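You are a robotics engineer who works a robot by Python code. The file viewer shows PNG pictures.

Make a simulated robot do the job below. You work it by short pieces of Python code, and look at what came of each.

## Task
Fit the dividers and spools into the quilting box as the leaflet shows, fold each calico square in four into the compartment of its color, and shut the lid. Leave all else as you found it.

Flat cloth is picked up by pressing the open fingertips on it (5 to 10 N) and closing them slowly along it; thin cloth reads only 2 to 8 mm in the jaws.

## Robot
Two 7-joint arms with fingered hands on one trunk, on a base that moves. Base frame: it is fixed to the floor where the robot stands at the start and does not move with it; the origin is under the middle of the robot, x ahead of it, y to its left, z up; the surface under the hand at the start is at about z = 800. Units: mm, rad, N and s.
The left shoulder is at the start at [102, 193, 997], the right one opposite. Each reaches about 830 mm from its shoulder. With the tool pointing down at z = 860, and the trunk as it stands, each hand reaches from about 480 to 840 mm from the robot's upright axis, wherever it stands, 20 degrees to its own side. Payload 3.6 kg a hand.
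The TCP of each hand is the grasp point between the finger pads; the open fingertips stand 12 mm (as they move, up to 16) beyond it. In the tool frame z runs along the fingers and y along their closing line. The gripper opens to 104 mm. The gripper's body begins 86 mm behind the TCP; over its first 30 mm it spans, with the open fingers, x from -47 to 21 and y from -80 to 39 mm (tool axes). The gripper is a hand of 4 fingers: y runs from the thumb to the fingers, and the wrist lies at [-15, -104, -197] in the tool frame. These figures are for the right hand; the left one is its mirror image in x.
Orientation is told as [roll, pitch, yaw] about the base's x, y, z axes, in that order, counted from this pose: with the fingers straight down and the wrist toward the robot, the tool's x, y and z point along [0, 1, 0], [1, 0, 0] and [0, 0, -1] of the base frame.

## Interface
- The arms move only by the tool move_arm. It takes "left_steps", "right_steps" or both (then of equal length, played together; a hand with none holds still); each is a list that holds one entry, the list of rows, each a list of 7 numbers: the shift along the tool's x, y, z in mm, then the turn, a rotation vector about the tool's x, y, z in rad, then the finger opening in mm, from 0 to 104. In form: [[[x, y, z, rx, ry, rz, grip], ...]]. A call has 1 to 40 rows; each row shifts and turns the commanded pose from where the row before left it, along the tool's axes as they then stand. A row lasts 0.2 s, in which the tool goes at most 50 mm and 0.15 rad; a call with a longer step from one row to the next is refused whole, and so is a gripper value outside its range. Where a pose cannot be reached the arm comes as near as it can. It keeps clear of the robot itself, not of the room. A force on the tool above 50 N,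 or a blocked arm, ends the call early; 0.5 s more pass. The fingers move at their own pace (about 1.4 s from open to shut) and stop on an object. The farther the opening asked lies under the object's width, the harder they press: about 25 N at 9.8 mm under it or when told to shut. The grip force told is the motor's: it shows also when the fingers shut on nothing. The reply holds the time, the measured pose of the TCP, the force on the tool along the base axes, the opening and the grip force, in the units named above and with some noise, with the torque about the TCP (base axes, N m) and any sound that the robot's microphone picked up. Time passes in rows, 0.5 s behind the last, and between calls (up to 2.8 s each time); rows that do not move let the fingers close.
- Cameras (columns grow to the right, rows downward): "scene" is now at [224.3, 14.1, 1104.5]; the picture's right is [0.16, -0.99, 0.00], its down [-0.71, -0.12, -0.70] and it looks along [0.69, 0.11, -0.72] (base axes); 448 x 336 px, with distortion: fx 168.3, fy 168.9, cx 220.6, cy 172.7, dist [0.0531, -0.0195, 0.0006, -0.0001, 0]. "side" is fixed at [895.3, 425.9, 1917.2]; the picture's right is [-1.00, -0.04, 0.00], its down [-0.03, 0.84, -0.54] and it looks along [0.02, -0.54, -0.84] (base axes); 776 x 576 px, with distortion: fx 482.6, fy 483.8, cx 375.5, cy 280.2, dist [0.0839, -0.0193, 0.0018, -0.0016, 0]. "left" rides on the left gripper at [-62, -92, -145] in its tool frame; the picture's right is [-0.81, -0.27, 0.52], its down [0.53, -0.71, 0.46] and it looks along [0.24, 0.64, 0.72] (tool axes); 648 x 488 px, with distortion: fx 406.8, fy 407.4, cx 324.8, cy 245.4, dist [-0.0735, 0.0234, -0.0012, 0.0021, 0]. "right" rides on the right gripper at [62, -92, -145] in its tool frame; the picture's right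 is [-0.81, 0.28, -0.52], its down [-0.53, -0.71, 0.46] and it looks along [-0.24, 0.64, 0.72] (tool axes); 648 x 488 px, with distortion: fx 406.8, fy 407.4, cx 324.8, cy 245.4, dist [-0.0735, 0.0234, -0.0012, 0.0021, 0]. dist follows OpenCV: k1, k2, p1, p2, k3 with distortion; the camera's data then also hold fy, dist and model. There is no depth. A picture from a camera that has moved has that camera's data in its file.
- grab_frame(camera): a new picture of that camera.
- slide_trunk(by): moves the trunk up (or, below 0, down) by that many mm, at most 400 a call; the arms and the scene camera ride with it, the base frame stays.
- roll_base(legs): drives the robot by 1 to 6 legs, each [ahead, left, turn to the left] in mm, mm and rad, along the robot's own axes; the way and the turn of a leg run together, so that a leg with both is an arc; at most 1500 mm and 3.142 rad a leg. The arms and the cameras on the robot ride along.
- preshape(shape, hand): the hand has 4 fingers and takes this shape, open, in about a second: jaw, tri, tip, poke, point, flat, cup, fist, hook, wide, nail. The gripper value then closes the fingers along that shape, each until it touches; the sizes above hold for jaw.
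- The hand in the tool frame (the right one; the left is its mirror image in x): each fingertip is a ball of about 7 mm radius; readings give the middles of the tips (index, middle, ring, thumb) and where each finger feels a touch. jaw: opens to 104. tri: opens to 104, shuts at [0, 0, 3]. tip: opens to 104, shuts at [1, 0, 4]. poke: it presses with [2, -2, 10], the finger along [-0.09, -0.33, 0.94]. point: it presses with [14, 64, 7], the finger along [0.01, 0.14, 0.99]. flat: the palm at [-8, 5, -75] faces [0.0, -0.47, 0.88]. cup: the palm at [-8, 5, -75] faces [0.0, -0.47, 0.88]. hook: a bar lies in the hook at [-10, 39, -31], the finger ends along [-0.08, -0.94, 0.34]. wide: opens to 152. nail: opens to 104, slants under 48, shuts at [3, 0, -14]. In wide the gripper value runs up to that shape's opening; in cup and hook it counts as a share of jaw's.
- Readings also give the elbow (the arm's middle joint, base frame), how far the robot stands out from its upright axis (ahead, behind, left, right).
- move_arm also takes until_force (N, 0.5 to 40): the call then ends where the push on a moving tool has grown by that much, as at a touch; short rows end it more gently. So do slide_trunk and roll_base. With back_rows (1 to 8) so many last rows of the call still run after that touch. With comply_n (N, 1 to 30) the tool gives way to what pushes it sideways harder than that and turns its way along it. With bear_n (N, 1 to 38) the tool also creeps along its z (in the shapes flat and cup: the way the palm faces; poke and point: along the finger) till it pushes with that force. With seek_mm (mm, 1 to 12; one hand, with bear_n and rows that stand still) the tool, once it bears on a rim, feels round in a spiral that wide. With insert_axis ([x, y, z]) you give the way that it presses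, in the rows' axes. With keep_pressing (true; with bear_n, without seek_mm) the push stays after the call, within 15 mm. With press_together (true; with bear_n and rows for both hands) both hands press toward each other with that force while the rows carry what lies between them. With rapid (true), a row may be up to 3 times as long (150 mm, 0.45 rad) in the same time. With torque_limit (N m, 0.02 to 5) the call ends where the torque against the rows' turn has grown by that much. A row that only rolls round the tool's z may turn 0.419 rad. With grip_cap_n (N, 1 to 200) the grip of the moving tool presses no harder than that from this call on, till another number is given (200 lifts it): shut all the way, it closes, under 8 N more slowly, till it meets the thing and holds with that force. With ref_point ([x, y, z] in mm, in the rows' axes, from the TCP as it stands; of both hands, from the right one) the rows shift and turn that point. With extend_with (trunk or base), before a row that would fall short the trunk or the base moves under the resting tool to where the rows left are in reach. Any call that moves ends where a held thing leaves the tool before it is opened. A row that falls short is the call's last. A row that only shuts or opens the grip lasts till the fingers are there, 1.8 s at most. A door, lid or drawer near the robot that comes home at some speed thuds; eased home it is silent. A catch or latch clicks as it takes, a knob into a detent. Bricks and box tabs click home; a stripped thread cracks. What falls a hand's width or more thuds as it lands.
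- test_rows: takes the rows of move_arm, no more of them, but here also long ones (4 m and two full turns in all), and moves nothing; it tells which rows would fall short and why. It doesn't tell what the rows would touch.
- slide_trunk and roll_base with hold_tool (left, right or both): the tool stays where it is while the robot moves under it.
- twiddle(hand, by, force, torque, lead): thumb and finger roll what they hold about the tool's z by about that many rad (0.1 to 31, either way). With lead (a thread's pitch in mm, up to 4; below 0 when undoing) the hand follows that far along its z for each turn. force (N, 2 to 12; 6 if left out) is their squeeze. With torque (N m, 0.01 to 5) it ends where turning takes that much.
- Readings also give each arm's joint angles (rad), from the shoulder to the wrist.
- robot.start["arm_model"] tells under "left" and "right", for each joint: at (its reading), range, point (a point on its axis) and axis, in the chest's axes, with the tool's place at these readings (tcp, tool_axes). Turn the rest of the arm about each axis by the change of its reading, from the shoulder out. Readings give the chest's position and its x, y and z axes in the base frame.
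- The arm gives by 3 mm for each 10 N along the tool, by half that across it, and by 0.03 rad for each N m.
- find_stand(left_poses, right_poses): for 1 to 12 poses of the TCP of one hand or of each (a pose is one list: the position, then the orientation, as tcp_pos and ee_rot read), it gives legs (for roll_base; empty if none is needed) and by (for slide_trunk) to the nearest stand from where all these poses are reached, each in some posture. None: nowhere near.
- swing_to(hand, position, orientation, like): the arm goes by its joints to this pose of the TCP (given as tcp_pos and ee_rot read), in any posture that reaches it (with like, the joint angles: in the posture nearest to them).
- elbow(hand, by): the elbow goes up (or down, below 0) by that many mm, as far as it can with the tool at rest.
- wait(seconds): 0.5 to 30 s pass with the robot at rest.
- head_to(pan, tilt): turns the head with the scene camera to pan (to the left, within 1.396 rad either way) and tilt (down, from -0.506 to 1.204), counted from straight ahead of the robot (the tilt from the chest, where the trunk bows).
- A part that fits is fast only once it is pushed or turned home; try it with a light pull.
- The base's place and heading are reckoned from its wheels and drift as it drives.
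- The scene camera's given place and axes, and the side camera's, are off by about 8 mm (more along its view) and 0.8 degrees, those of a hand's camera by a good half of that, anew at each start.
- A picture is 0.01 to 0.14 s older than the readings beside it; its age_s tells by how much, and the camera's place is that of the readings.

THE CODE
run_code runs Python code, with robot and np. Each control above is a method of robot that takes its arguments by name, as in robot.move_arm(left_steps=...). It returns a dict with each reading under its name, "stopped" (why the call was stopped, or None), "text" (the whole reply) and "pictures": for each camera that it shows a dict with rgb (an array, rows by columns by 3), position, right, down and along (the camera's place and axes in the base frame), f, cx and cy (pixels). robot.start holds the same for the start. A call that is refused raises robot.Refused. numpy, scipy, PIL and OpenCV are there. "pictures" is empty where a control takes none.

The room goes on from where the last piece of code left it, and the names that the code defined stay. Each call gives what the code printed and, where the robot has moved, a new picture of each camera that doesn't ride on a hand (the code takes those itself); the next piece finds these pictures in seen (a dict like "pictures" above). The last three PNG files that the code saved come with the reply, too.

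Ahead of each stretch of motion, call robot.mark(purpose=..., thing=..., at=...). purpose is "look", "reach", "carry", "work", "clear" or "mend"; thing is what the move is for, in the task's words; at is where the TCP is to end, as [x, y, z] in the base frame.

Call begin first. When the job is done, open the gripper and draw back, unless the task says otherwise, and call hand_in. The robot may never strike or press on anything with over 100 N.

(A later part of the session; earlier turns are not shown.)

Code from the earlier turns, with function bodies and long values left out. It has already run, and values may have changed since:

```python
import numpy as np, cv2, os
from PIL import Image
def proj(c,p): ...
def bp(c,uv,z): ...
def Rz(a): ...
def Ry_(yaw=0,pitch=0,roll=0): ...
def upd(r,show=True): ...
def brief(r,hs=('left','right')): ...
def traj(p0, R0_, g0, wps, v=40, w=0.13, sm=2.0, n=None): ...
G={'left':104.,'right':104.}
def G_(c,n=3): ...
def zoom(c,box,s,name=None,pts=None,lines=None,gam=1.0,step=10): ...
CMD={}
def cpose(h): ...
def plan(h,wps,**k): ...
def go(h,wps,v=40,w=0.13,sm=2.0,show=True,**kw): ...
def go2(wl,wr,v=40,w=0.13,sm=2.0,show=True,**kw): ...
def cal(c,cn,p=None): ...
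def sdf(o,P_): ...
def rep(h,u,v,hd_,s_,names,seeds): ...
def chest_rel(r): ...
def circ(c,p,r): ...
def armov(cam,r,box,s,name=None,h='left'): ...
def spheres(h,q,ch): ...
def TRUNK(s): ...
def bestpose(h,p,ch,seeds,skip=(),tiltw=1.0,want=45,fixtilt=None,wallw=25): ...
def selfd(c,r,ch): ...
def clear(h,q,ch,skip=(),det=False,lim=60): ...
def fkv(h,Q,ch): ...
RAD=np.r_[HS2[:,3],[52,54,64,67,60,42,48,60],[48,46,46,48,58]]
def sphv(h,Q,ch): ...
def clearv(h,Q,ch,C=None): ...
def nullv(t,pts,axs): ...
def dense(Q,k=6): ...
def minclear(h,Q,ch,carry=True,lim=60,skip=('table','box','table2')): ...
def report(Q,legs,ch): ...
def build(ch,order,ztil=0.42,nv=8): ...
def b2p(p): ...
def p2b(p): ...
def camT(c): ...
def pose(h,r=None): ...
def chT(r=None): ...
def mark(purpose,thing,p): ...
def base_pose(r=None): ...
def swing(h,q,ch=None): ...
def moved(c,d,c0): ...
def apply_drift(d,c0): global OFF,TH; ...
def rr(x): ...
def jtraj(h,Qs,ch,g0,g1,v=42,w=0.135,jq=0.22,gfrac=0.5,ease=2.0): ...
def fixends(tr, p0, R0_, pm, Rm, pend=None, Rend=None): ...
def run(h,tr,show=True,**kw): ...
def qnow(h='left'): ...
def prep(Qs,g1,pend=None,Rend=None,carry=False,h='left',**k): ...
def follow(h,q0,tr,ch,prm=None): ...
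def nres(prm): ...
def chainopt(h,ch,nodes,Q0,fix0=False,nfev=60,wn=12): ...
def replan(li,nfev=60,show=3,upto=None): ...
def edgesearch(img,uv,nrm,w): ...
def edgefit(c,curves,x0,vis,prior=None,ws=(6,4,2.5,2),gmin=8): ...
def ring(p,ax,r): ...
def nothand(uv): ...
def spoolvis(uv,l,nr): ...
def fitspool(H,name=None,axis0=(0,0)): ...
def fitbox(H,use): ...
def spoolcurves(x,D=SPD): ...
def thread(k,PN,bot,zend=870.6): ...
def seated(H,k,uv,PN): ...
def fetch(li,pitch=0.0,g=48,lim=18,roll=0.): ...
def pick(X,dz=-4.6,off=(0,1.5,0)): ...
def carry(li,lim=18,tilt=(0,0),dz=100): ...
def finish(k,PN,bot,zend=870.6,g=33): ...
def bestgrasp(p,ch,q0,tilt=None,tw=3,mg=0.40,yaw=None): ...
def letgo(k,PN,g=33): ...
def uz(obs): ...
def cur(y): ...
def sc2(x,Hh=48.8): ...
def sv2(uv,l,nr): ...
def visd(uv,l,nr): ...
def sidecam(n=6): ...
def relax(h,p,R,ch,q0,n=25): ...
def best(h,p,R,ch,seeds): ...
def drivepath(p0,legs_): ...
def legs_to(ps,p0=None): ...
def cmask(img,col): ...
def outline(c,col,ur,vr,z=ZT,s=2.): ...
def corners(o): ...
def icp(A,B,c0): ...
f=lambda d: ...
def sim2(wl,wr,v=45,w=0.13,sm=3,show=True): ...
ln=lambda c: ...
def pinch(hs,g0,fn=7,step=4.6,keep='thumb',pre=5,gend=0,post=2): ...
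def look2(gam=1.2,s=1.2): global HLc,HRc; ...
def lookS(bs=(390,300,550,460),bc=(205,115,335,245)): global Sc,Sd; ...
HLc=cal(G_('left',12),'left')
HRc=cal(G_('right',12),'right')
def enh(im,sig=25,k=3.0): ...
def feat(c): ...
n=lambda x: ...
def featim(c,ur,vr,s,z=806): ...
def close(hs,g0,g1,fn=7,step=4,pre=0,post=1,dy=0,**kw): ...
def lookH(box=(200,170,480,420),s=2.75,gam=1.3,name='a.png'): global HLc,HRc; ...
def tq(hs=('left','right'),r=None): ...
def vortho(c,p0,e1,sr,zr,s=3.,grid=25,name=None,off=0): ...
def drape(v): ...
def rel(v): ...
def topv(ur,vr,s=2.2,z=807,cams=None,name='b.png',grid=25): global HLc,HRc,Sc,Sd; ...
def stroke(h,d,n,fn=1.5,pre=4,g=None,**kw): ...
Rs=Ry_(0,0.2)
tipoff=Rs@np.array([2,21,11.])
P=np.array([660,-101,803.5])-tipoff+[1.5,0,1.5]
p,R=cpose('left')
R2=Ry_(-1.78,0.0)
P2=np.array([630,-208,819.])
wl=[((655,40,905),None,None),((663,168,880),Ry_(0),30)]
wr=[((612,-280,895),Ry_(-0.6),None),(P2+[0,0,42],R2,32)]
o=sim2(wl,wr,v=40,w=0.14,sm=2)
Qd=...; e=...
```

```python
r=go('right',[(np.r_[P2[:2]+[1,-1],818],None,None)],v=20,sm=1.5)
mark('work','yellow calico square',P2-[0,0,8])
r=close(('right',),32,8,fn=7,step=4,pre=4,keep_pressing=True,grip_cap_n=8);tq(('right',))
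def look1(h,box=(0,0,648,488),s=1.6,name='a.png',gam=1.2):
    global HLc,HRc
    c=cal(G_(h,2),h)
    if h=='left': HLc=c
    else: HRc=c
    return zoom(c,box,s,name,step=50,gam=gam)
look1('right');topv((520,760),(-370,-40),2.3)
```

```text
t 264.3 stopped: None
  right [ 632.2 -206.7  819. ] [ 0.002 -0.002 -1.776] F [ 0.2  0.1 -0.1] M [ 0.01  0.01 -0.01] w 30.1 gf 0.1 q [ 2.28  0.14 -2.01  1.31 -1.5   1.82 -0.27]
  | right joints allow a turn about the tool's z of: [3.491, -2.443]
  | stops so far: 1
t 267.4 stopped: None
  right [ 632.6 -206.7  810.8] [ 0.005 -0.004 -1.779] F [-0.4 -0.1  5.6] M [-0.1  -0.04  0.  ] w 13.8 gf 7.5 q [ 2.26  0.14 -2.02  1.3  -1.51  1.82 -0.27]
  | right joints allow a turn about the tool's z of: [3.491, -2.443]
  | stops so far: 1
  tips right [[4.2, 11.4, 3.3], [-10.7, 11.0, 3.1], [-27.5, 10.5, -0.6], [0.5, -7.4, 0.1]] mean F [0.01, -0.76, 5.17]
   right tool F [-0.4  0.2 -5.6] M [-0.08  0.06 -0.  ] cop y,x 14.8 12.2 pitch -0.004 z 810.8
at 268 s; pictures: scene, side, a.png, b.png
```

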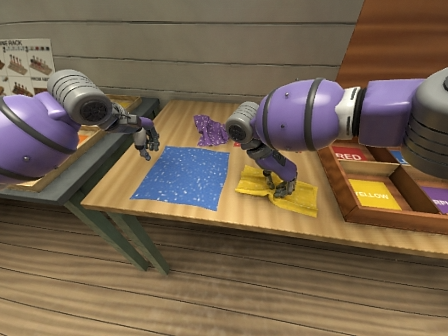

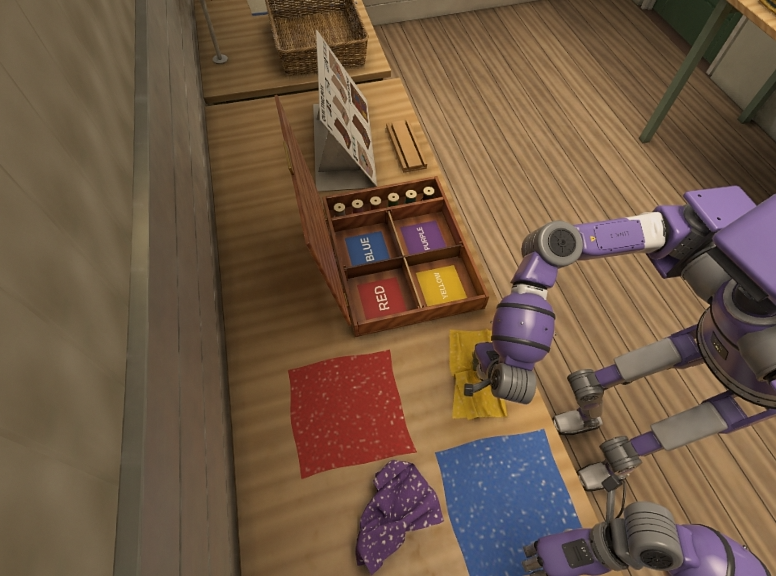

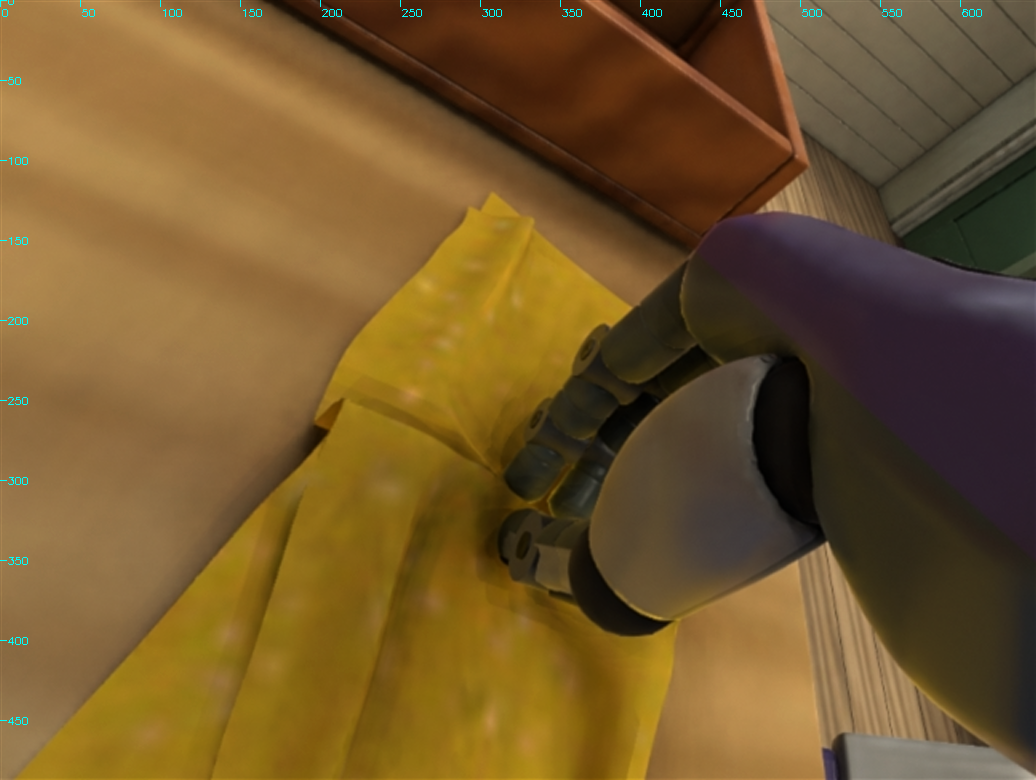

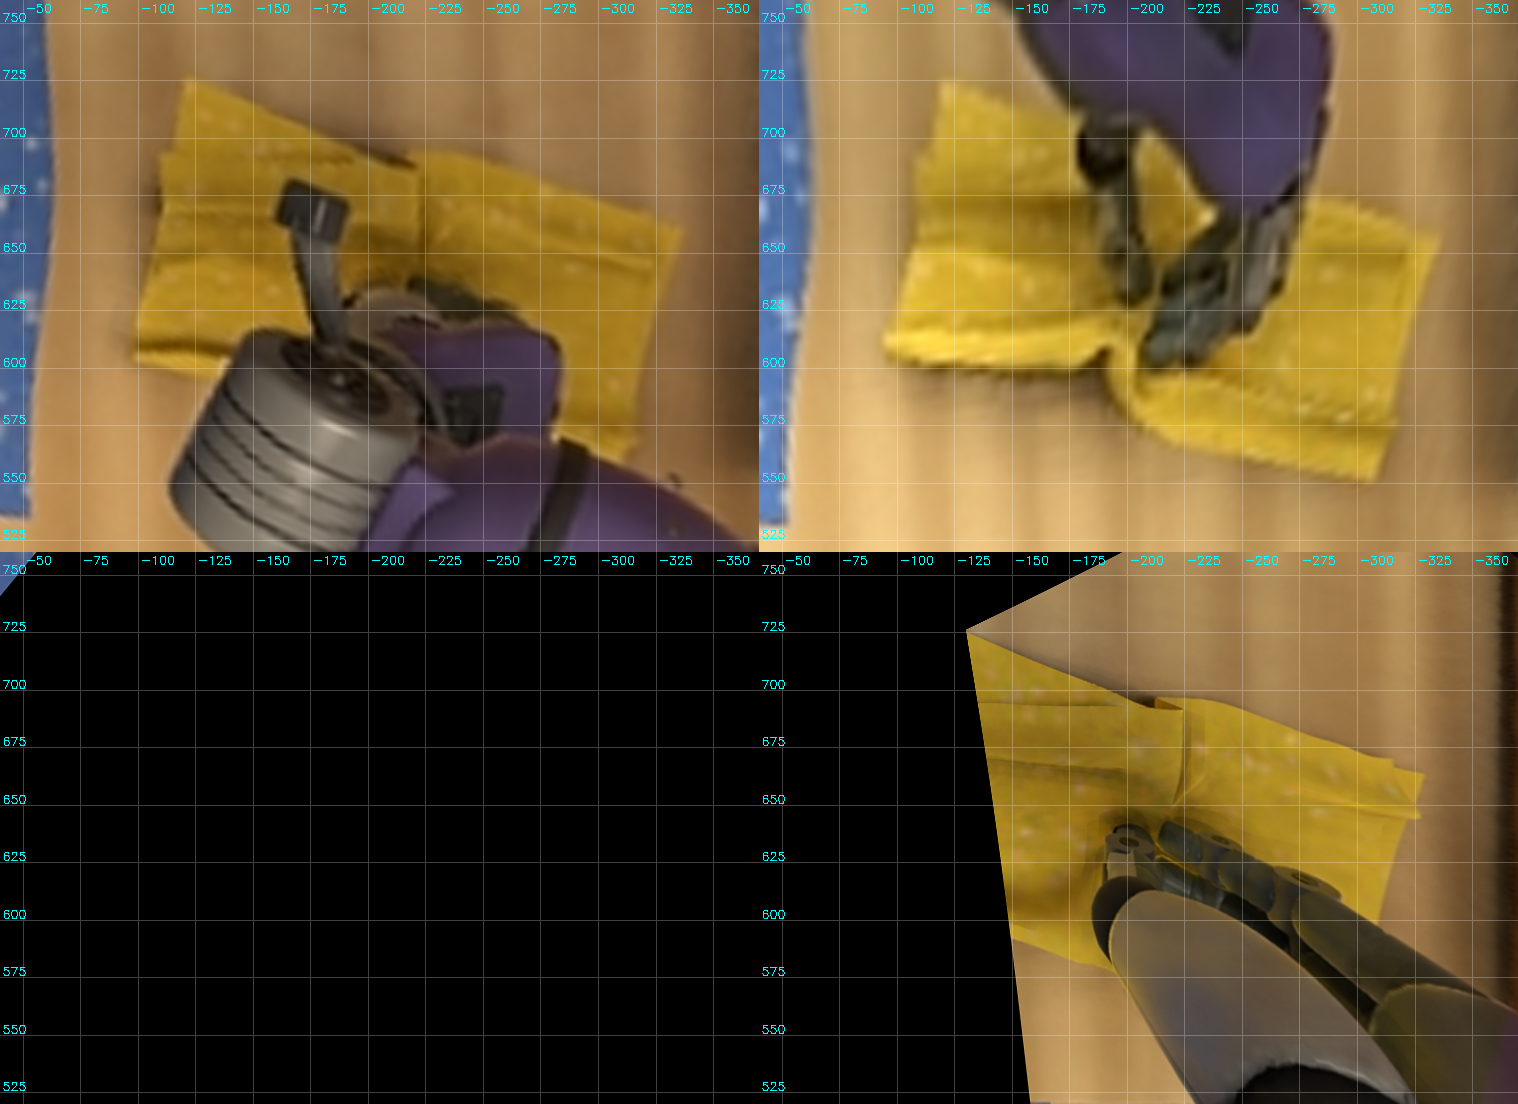

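```python
def firstlift(hs,ds=(1.5,2.5,4,7,8,8),cap=8,pre=(4,0,0)):
    rows=[[0,0,0,0,0,0,g] for g in pre]+[[0,0,-d,0,0,0,0] for d in ds]
    r=robot.move_arm(**{h+'_steps':[rows] for h in hs},grip_cap_n=cap);upd(r,False);brief(r,hs)
    for h in hs: G[h]=0;CMD.pop(h,None);print('  tips',h,r[h+'_fingertips'])
    return r
mark('work','yellow calico square',P2+[0,0,135])
r=firstlift(('right',),pre=(0,0))
look1('right');lookS((420,300,560,440),(215,130,335,250))
```

```text
t 269.7 stopped: None
  right [ 632.6 -208.   839. ] [ 0.002 -0.001 -1.775] F [-0.5  0.3 -0.4] M [ 0.03 -0.03 -0.01] w 6.9 gf 7.8 q [ 2.31  0.16 -1.99  1.33 -1.49  1.86 -0.27]
  | right joints allow a turn about the tool's z of: [3.491, -2.443]
  | stops so far: 1
  tips right [[6.2, 9.5, 2.8], [-11.3, 9.1, 3.6], [-27.6, 6.2, 0.5], [1.8, -4.0, 0.7]]
at 270 s; pictures: scene, side, a.png, b.png
```

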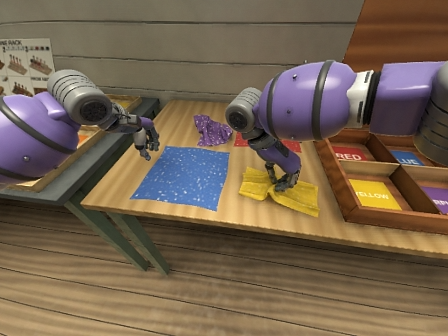

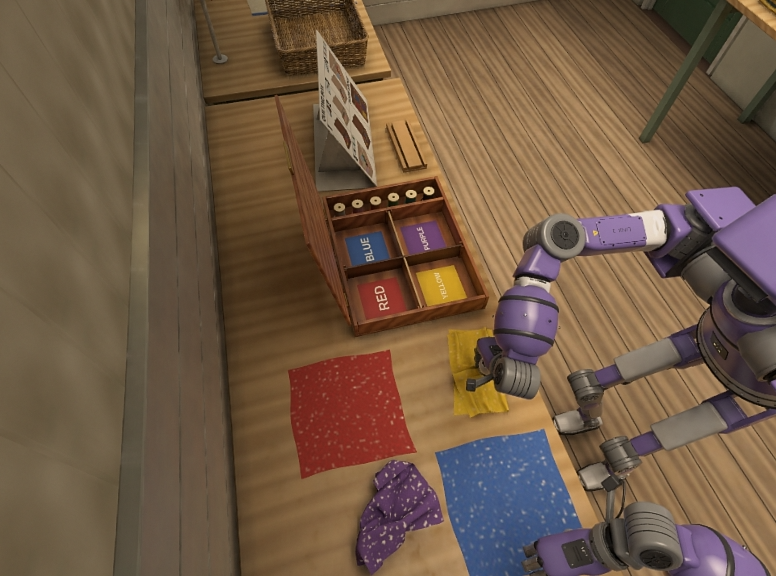

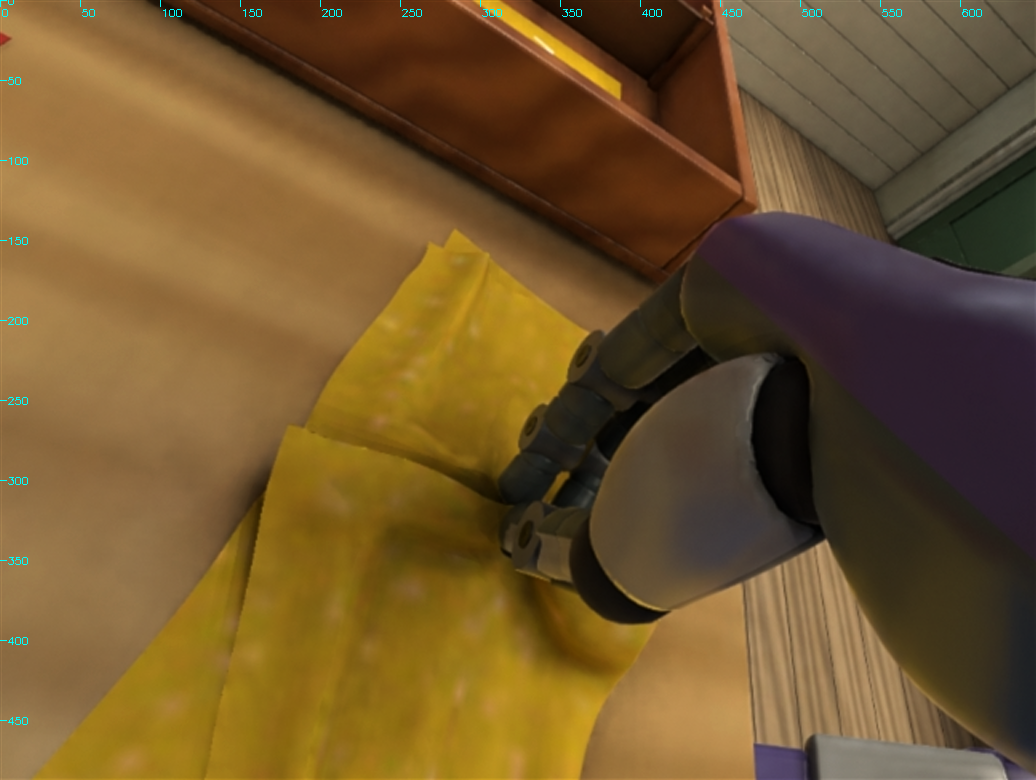

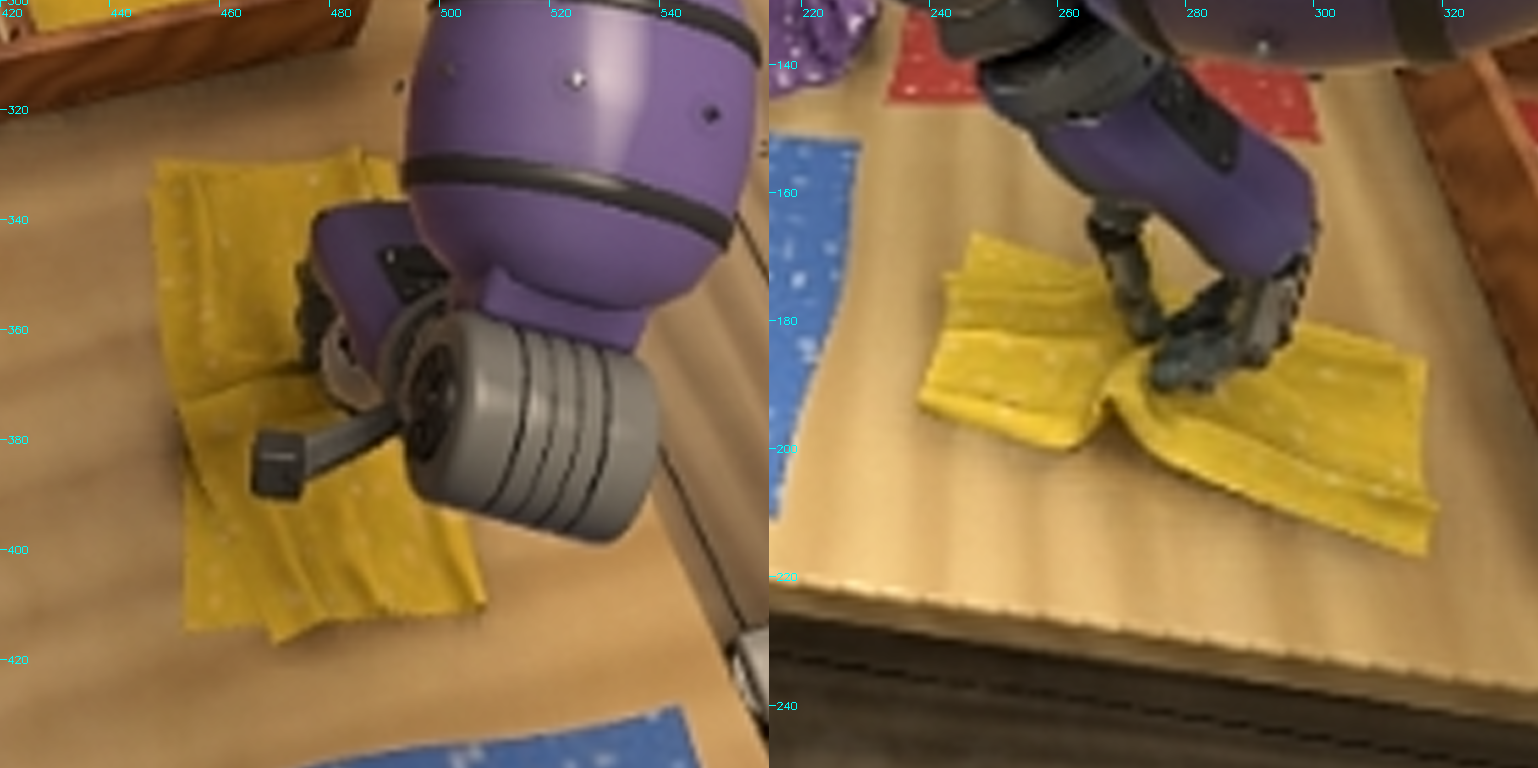

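```python
p,R=cpose('right')
r=go('right',[(p+[0,0,60],None,None,12),((638,-222,965),Ry_(-1.62),None,14)],sm=2)
look1('right');lookS((420,280,580,440),(215,100,355,250))
```

```text
t 272.5 stopped: None
  right [ 636.2 -221.4  964.8] [-0.007  0.004 -1.624] F [ 0.5 -0.7  0. ] M [-0.   -0.01 -0.01] w 4.5 gf 7.7 q [ 2.58  0.22 -1.96  1.4  -1.4   1.96 -0.51]
  | right joints allow a turn about the tool's z of: [3.316, -2.443]
  | stops so far: 1
at 274 s; pictures: scene, side, a.png, b.png
```

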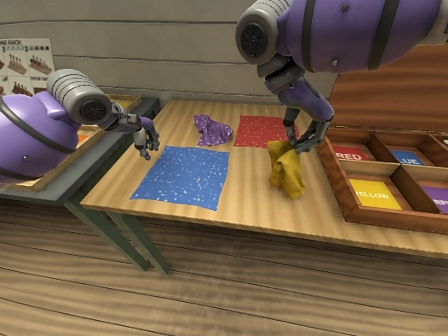

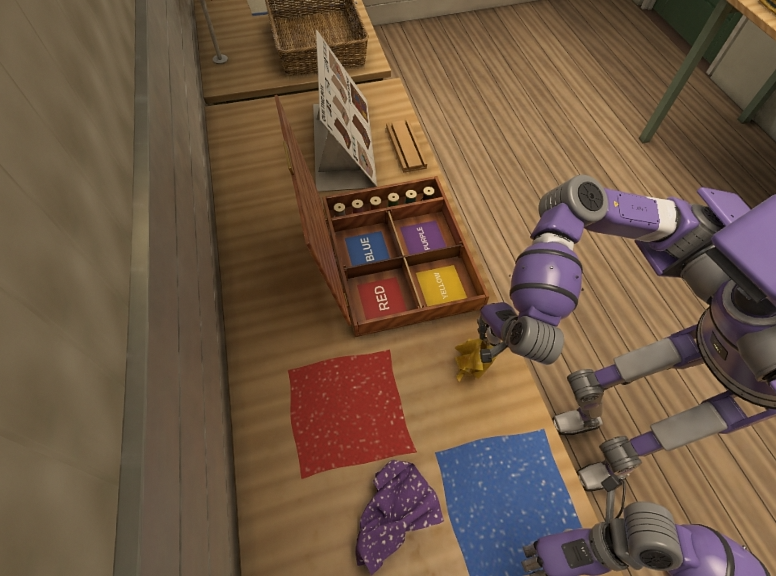

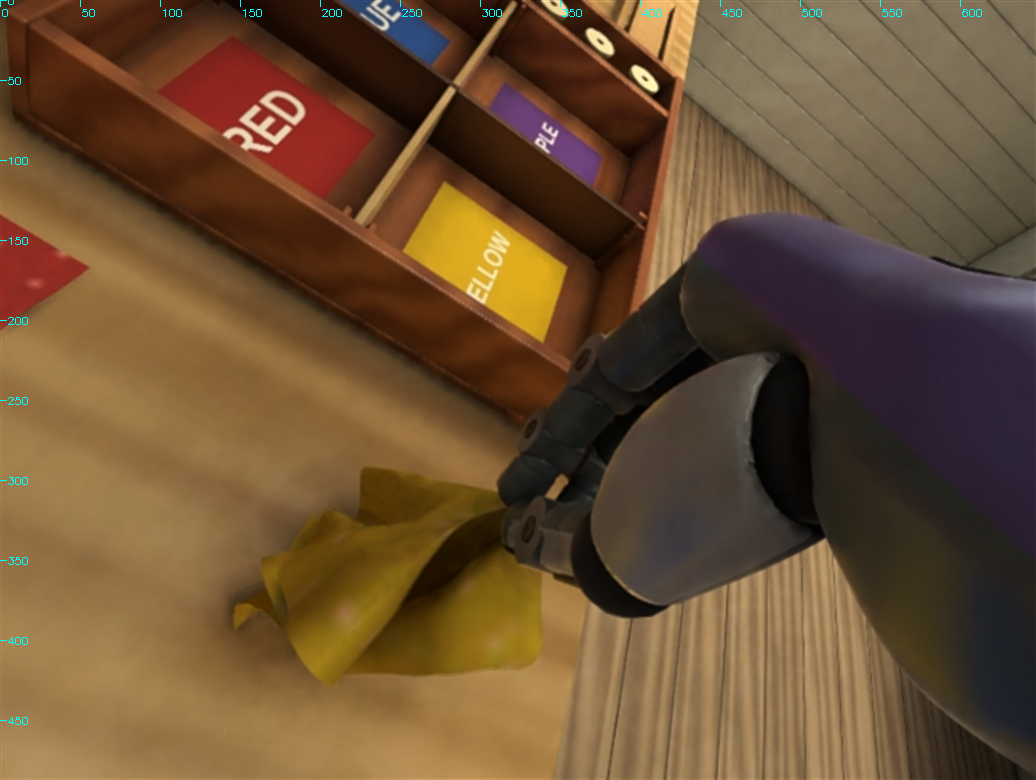

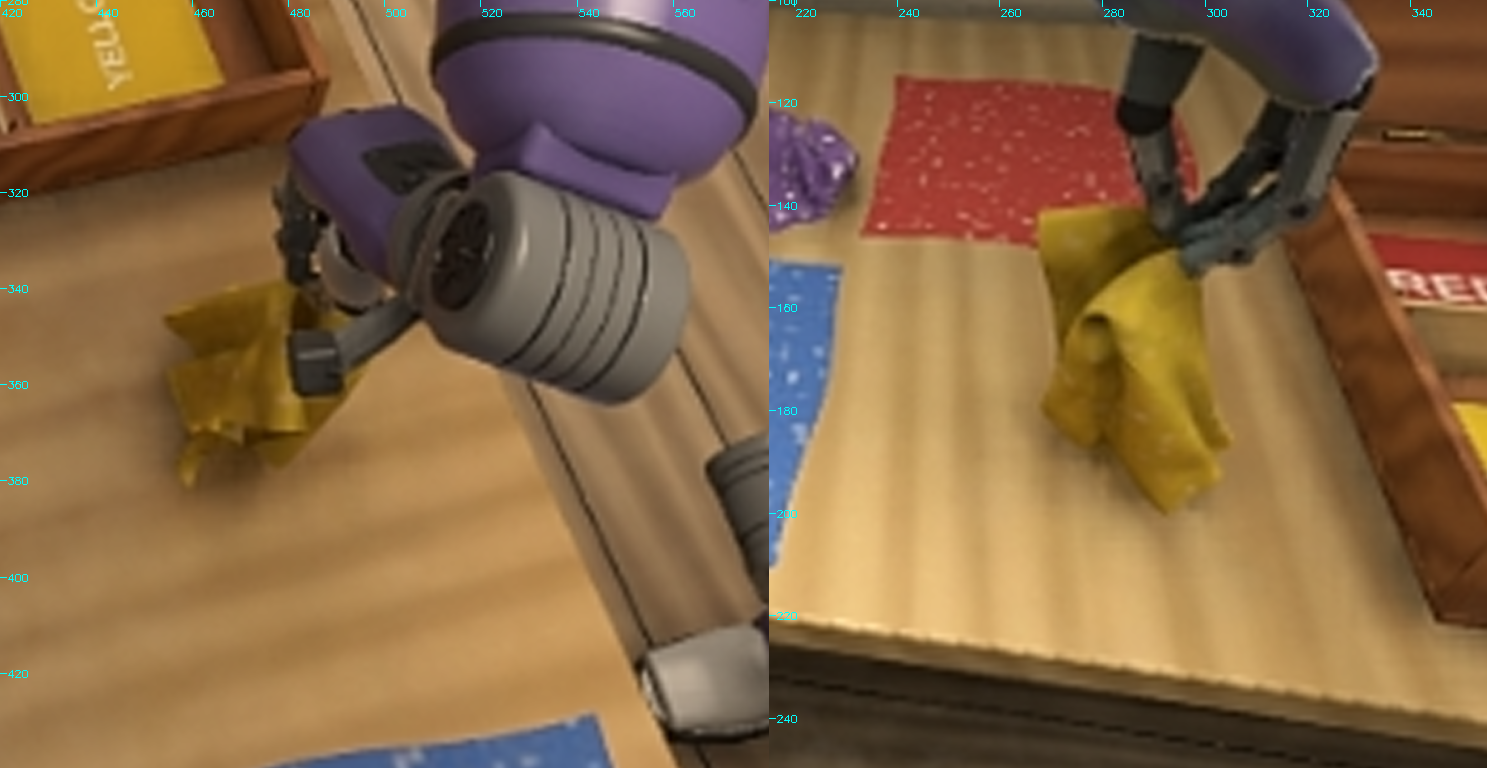

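```python
HRc=cal(G_('right',8),'right');Sd=sidecam(12);Sc=cal(G_('scene',12),'scene')
a=zoom(HRc,(130,260,370,450),3.6,step=20,gam=.75);b=zoom(Sd,(445,325,510,390),10.55,step=10,gam=.75);c_=zoom(Sc,(255,130,320,205),9.15,step=10,gam=.75)
hh=min(a.shape[0],b.shape[0],c_.shape[0])
Image.fromarray(np.concatenate([a[:hh],b[:hh],c_[:hh]],1)).save('a.png')
p=pose('right')[0]
Image.fromarray(np.concatenate([vortho(Sc,p,(0,-1,0),(-100,100),(790,990),3.5),vortho(Sd,p,(-1,0,0),(-130,100),(790,990),3.5)],1)).save('b.png')
```

```text
at 278 s; pictures: b.png
```

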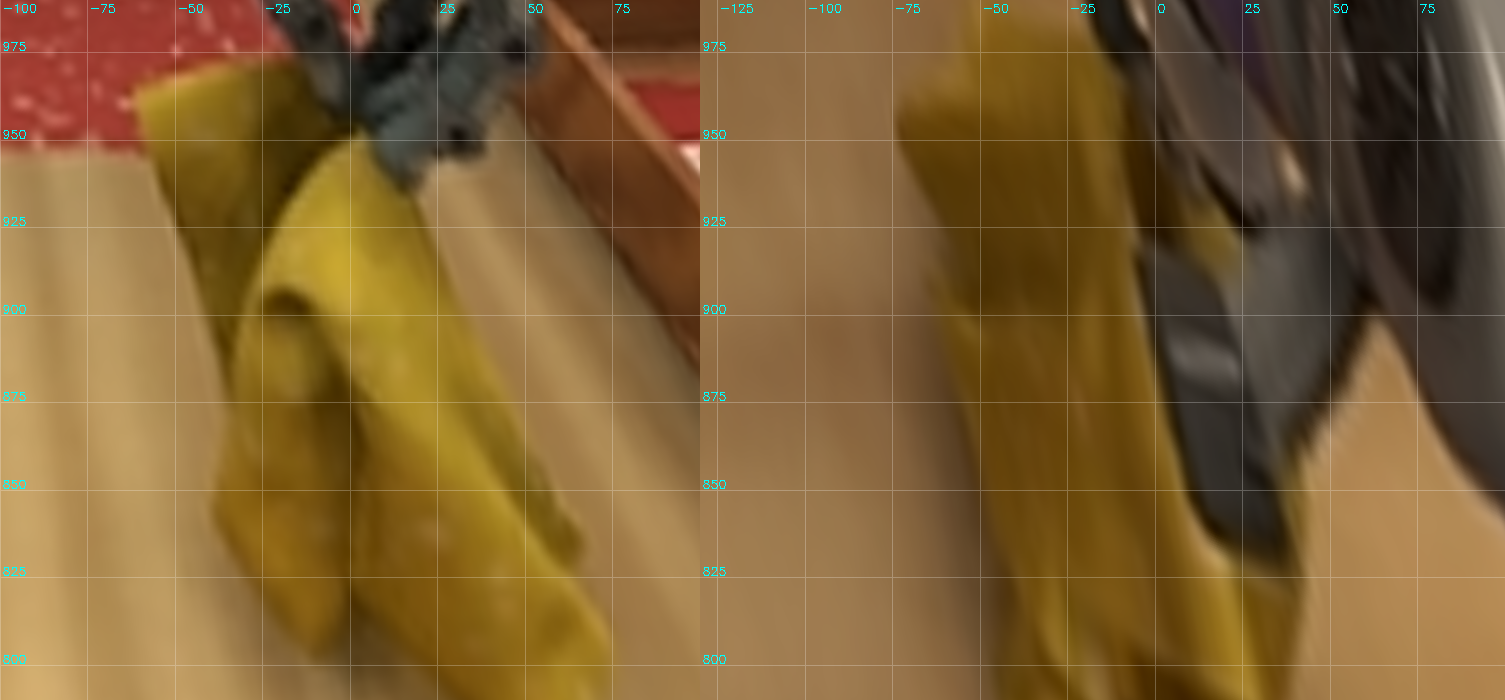

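View /workdir/runs/start0/a.png

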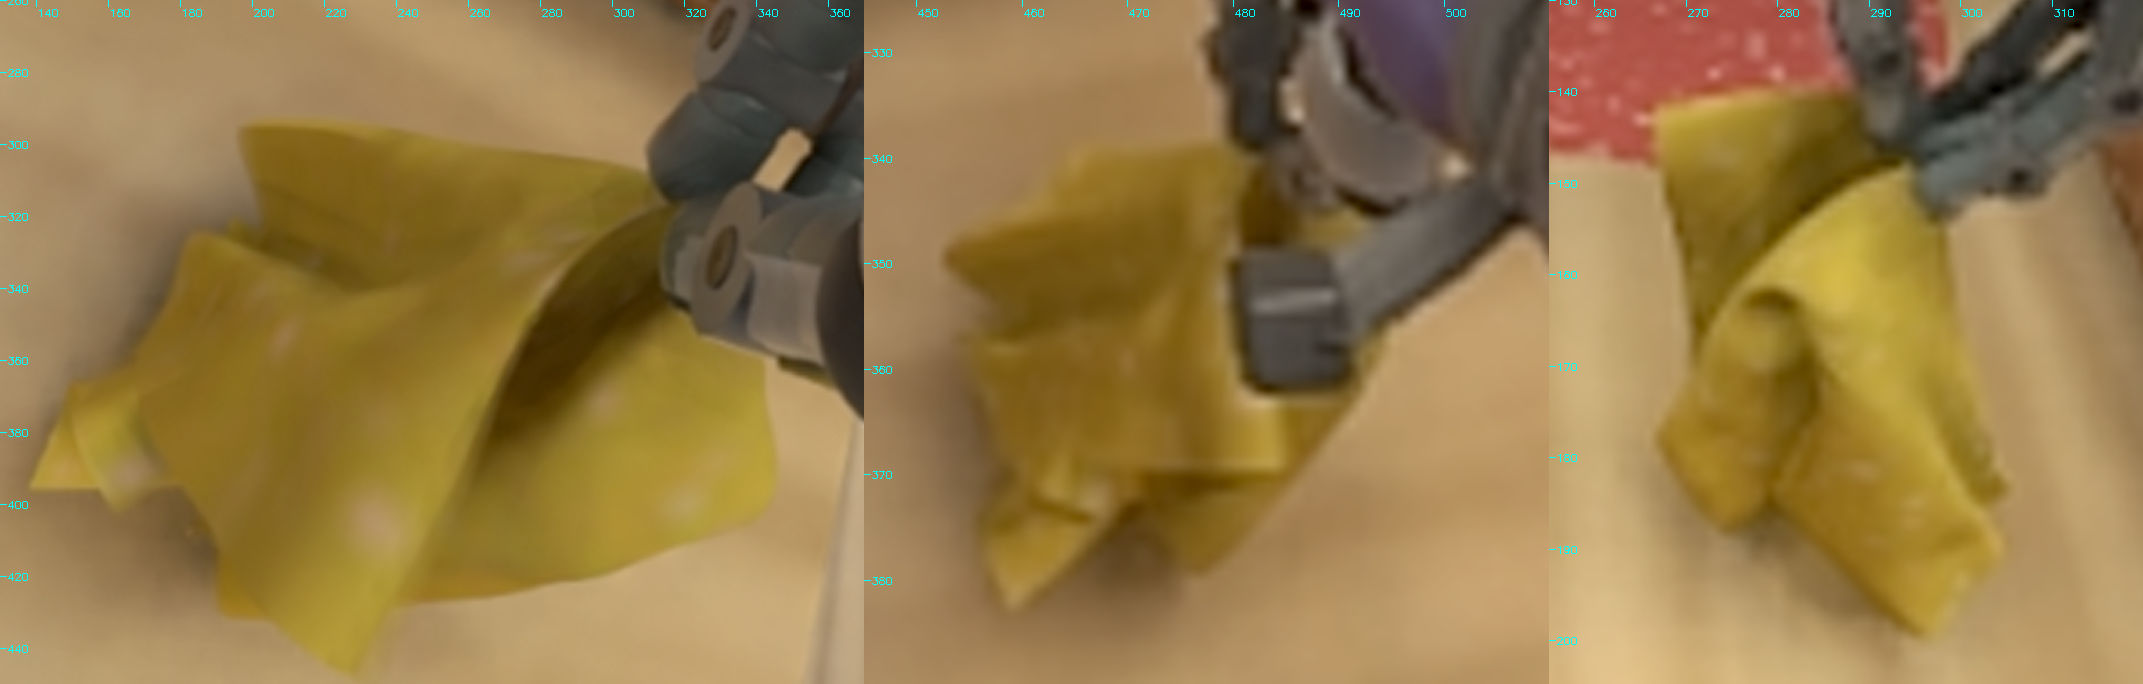

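```python
def sim1(h,wps,v=40,w=0.13,sm=2,lim=60):
    rows,t_=plan(h,wps,v=v,w=w,sm=sm);ch=chT();Q,e=follow(h,qnow(h),t_,ch);o_='right' if h=='left' else 'left'
    A,B=sphv(h,Q,ch)[0],sphv(o_,qnow(o_)[None],ch)[0];idx=[i for i in range(len(RAD)) if i not in (9,10)]
    dd=np.linalg.norm(A[:,idx,None]-B[:,None,idx],axis=3)-RAD[idx][None,:,None]-RAD[idx][None,None,:]
    print(h,len(rows),'rows',minclear(h,Q,ch,False,lim),'err',round(e,1),Q[-1].round(2),'arm-arm',round(dd.min()),'|',robot.test_rows(**{h+'_steps':[rows[:40]]})['text'].split('\n')[0]);return Q
for yaw,pt in ((-0.5,-0.5),(-1.0,-0.3),(0,-0.6),(-0.6,-0.2)):
    sim1('right',[((640,-200,1125),Ry_(yaw,pt),None)],v=20)
# horizontal left hand candidates
ch=chT()
for yaw in (-1.57,-1.1,-0.6,0):
  for tw in (0,1.57,-1.57):
    R=Ry_(yaw,-1.2)@Rz(tw)
    o=[best('left',np.array([620,-180,z]),R,ch,[s])for z in (890.,) for s in ([2.0,1.2,-1.7,1.8,1.7,-1.2,-0.6],[1.5,0.6,-1.0,1.6,0.3,-0.5,0.9],[1.5,0.6,-1.0,1.6,0.3,0.5,0.9])]
    print(yaw,tw,[(round(m,2),q.round(1).tolist() if q is not None else None) for m,q in o if m>0.1])
```

```text
right 12 rows {'self': (8, 11, 11), 'marg': 0.06} err 0.2 [ 2.84  0.41 -1.77  1.97 -2.03  1.84 -1.28] arm-arm 181 | every row is in reach
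right 11 rows {'self': (35, 10, 14), 'marg': 0.01} err 0.2 [ 2.96  0.15 -1.98  1.52 -1.58  1.92 -1.1 ] arm-arm 189 | every row is in reach
right 16 rows {'self': (3, 12, 11), 'marg': 0.13} err 0.2 [ 2.6   0.75 -1.52  2.24 -2.33  1.53 -1.66] arm-arm 180 | every row is in reach
right 11 rows {'self': (46, 9, 13), 'marg': 0.09} err 0.2 [ 2.83  0.39 -1.72  1.73 -1.76  1.83 -1.38] arm-arm 190 | every row is in reach
-1.57 0 [(np.float64(0.63), [1.1, 0.2, -0.4, 1.3, 2.2, -1.2, -1.5]), (np.float64(0.97), [1.7, 0.6, -1.6, 1.3, 0.3, 0.9, 0.9])]
-1.57 1.57 [(np.float64(0.18), [1.6, 0.2, -0.7, 0.9, 2.0, -1.8, -2.8]), (np.float64(0.49), [2.2, 0.3, -2.1, 0.9, 0.0, 1.5, -0.2])]
-1.57 -1.57 [(np.float64(0.5), [1.5, 0.7, -1.3, 2.0, 0.4, -0.5, 2.1])]
-1.1 0 [(np.float64(0.72), [0.9, 0.3, -0.5, 1.8, 2.0, -0.5, -1.4]), (np.float64(0.72), [1.8, 0.7, -1.8, 1.8, 1.3, 0.7, -0.2])]
-1.1 1.57 [(np.float64(0.62), [1.3, 0.3, -0.6, 1.6, 1.8, -1.4, -2.4]), (np.float64(0.96), [1.9, 0.6, -1.6, 1.6, -0.4, 0.8, 0.3])]
-1.1 -1.57 [(np.float64(0.32), [1.5, 0.6, -1.4, 2.2, -0.2, -1.2, 2.7]), (np.float64(0.32), [1.5, 0.6, -1.4, 2.2, -0.2, -1.2, 2.7])]
-0.6 0 [(np.float64(0.49), [0.6, 0.1, -0.5, 2.0, 0.5, -0.2, -0.4]), (np.float64(0.49), [0.6, 0.1, -0.5, 2.0, 0.5, -0.1, -0.4])]
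-0.6 1.57 [(np.float64(0.52), [1.9, 0.8, -1.7, 2.0, 1.4, -0.1, -1.4]), (np.float64(0.52), [2.0, 0.7, -1.8, 2.0, 1.2, -0.1, -1.1])]
-0.6 -1.57 [(np.float64(0.44), [1.0, 0.1, -1.0, 2.1, -0.7, -1.5, 2.2]), (np.float64(0.44), [1.0, 0.1, -1.0, 2.1, -0.7, -1.5, 2.3])]
0 0 [(np.float64(0.61), [1.1, 0.2, -1.3, 1.9, -1.2, -1.4, 1.4]), (np.float64(0.6), [1.1, 0.2, -1.3, 1.9, -1.3, -1.3, 1.4])]
0 1.57 [(np.float64(0.31), [2.4, 0.3, -2.2, 2.2, -0.1, -1.1, 0.8]), (np.float64(0.31), [2.4, 0.3, -2.2, 2.2, -0.1, -1.1, 0.8])]
0 -1.57 []
at 281 s; pictures: scene, side
```

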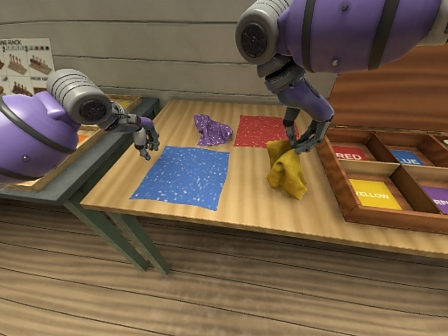

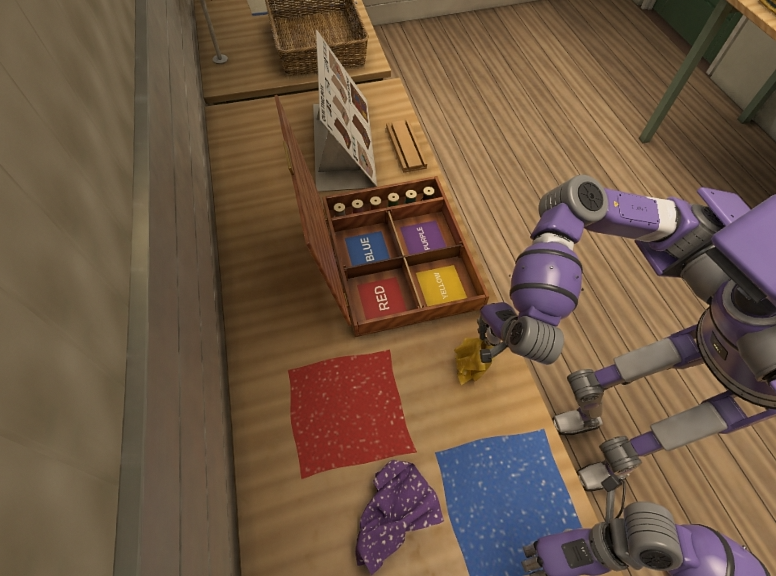

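```python
wr=[((645,-222,1000),None,None),((690,-215,1110),Ry_(-0.6,-0.2),None)]
sim1('right',wr,v=20,w=0.11)
mark('mend','yellow calico square',(690,-215,1110))
r=go('right',wr,v=20,w=0.11)
def look3(bs,bc,bh=(0,0,648,488),h='right',gam=.8,n=4):
    global Sd,Sc
    Sd=sidecam(n);Sc=cal(G_('scene',n),'scene')
    a=zoom(Sd,bs,768/(bs[3]-bs[1])+.01,step=20,gam=gam);b=zoom(Sc,bc,768/(bc[3]-bc[1])+.01,step=20,gam=gam)
    Image.fromarray(np.concatenate([a[:768],b[:768]],1)).save('b.png')
    if h: look1(h,bh,min(1.6*488/(bh[3]-bh[1]),1100/(bh[2]-bh[0])),gam=gam)
look3((400,260,540,400),(205,50,335,200))
```

```text
right 14 rows {'marg': 0.12} err 0.2 [ 2.76  0.39 -1.76  1.59 -1.86  1.74 -1.49] arm-arm 192 | every row is in reach
t 286.9 stopped: None
  right [ 690.1 -215.6 1110.4] [ 0.001 -0.202 -0.604] F [-0.1 -0.3  0.1] M [-0.01  0.   -0.01] w 3.8 gf 7.9 q [ 2.81  0.37 -1.83  1.58 -1.81  1.69 -1.48]
  | right joints allow a turn about the tool's z of: [1.222, -1.222]
  | stops so far: 1
at 288 s; pictures: scene, side, b.png, a.png
```

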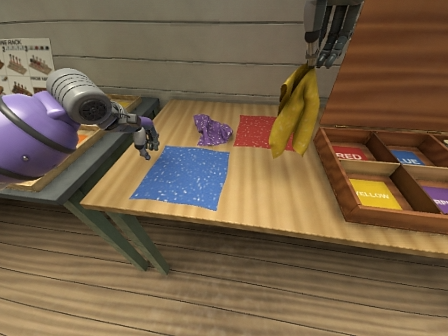

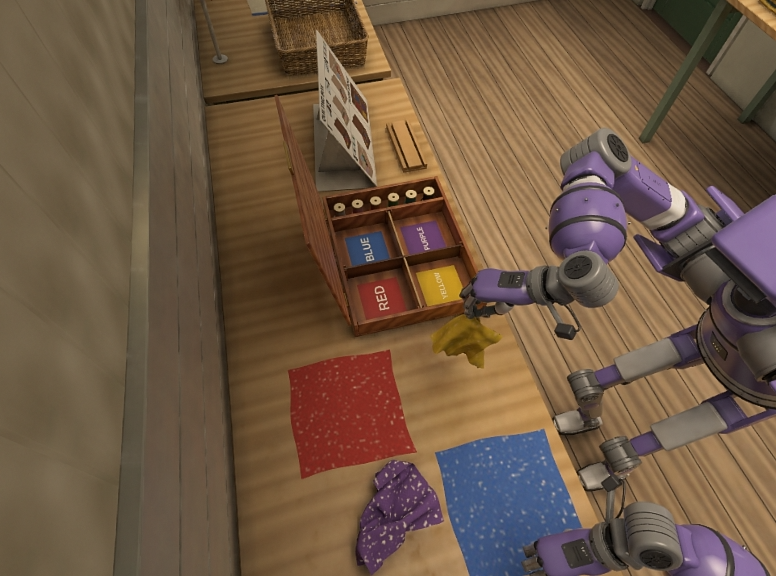

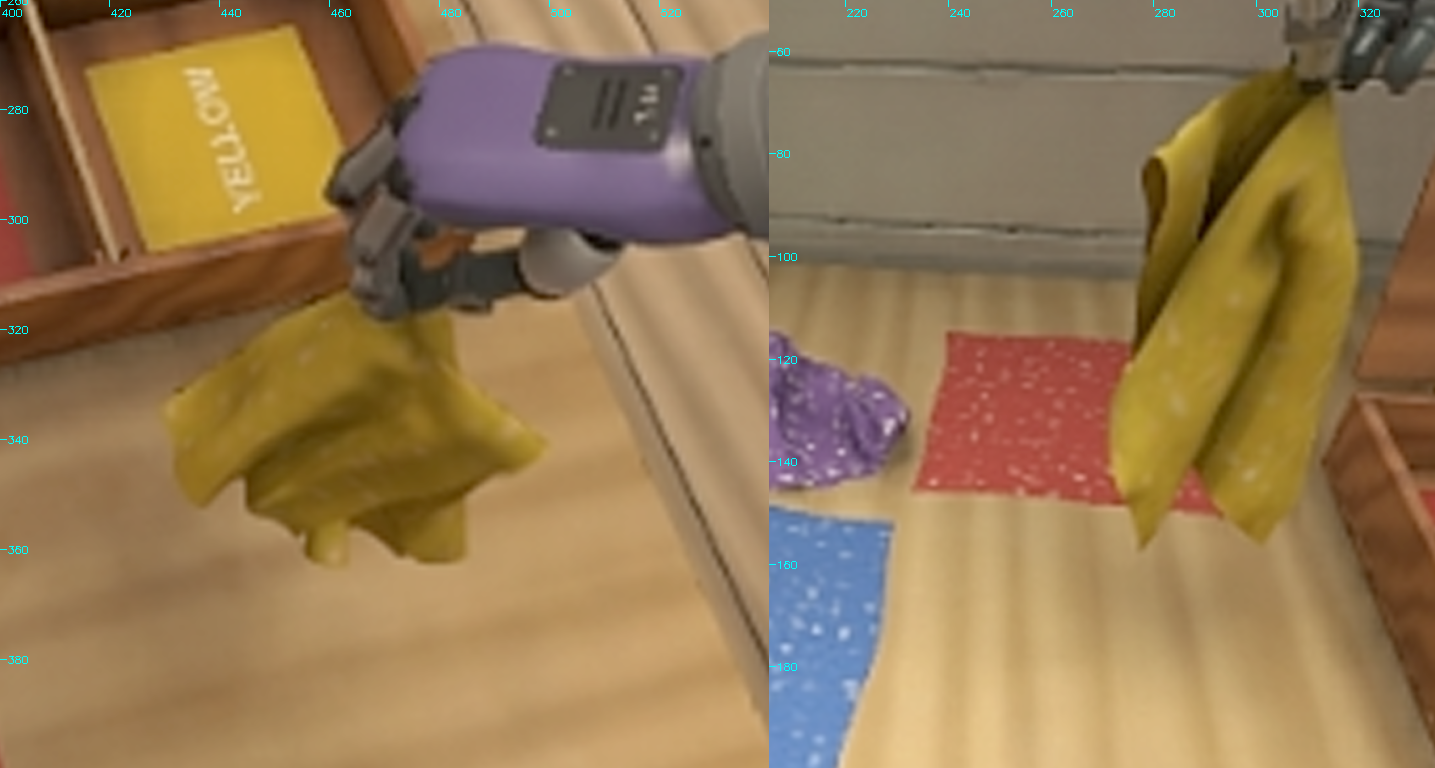

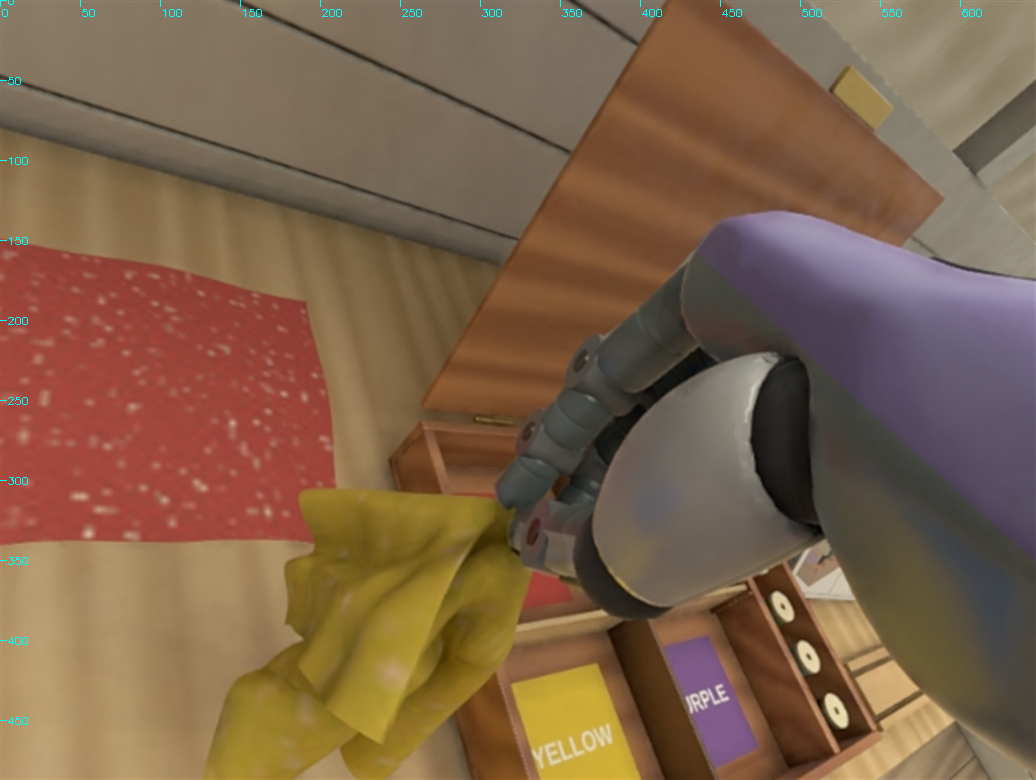

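```python
Sd=sidecam(8);Sc=cal(G_('scene',8),'scene');HRc=cal(G_('right',2),'right')
p=pose('right')[0]
def along(c,uv,zs): return np.array([bp(c,[uv],z)[0] for z in zs])
zz=np.arange(840,960,10.)
L=[]
for uv in ((277.5,157),(301,156)):
    P=along(Sc,uv,zz);print([(int(q[2]),int(q[0]),int(q[1]),int(np.linalg.norm(q-p))) for q in P]);L.append(P)
a=zoom(Sd,(415,290,525,400),7,pts=np.concatenate([proj(Sd,P) for P in L]),lines=[proj(Sd,P) for P in L],gam=.7,step=20);b=zoom(Sc,(245,55,355,165),7,gam=.7,step=20)
Image.fromarray(np.concatenate([a,b],1)).save('a.png')
zoom(HRc,(80,250,400,488),3,'b.png',pts=np.concatenate([proj(HRc,P) for P in L]),gam=.7,step=20)
```

```text
[(840, 736, -220, 274), (850, 724, -217, 262), (860, 711, -214, 251), (870, 699, -210, 240), (880, 686, -207, 230), (890, 674, -204, 221), (900, 662, -201, 212), (910, 649, -197, 205), (920, 637, -194, 198), (930, 624, -191, 193), (940, 612, -187, 189), (950, 600, -184, 186)]
[(840, 751, -295, 288), (850, 738, -290, 275), (860, 726, -284, 262), (870, 713, -279, 249), (880, 700, -274, 237), (890, 687, -268, 226), (900, 674, -263, 216), (910, 661, -257, 206), (920, 649, -252, 198), (930, 636, -247, 190), (940, 623, -241, 184), (950, 610, -236, 180)]
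at 291 s; pictures: a.png, b.png
```

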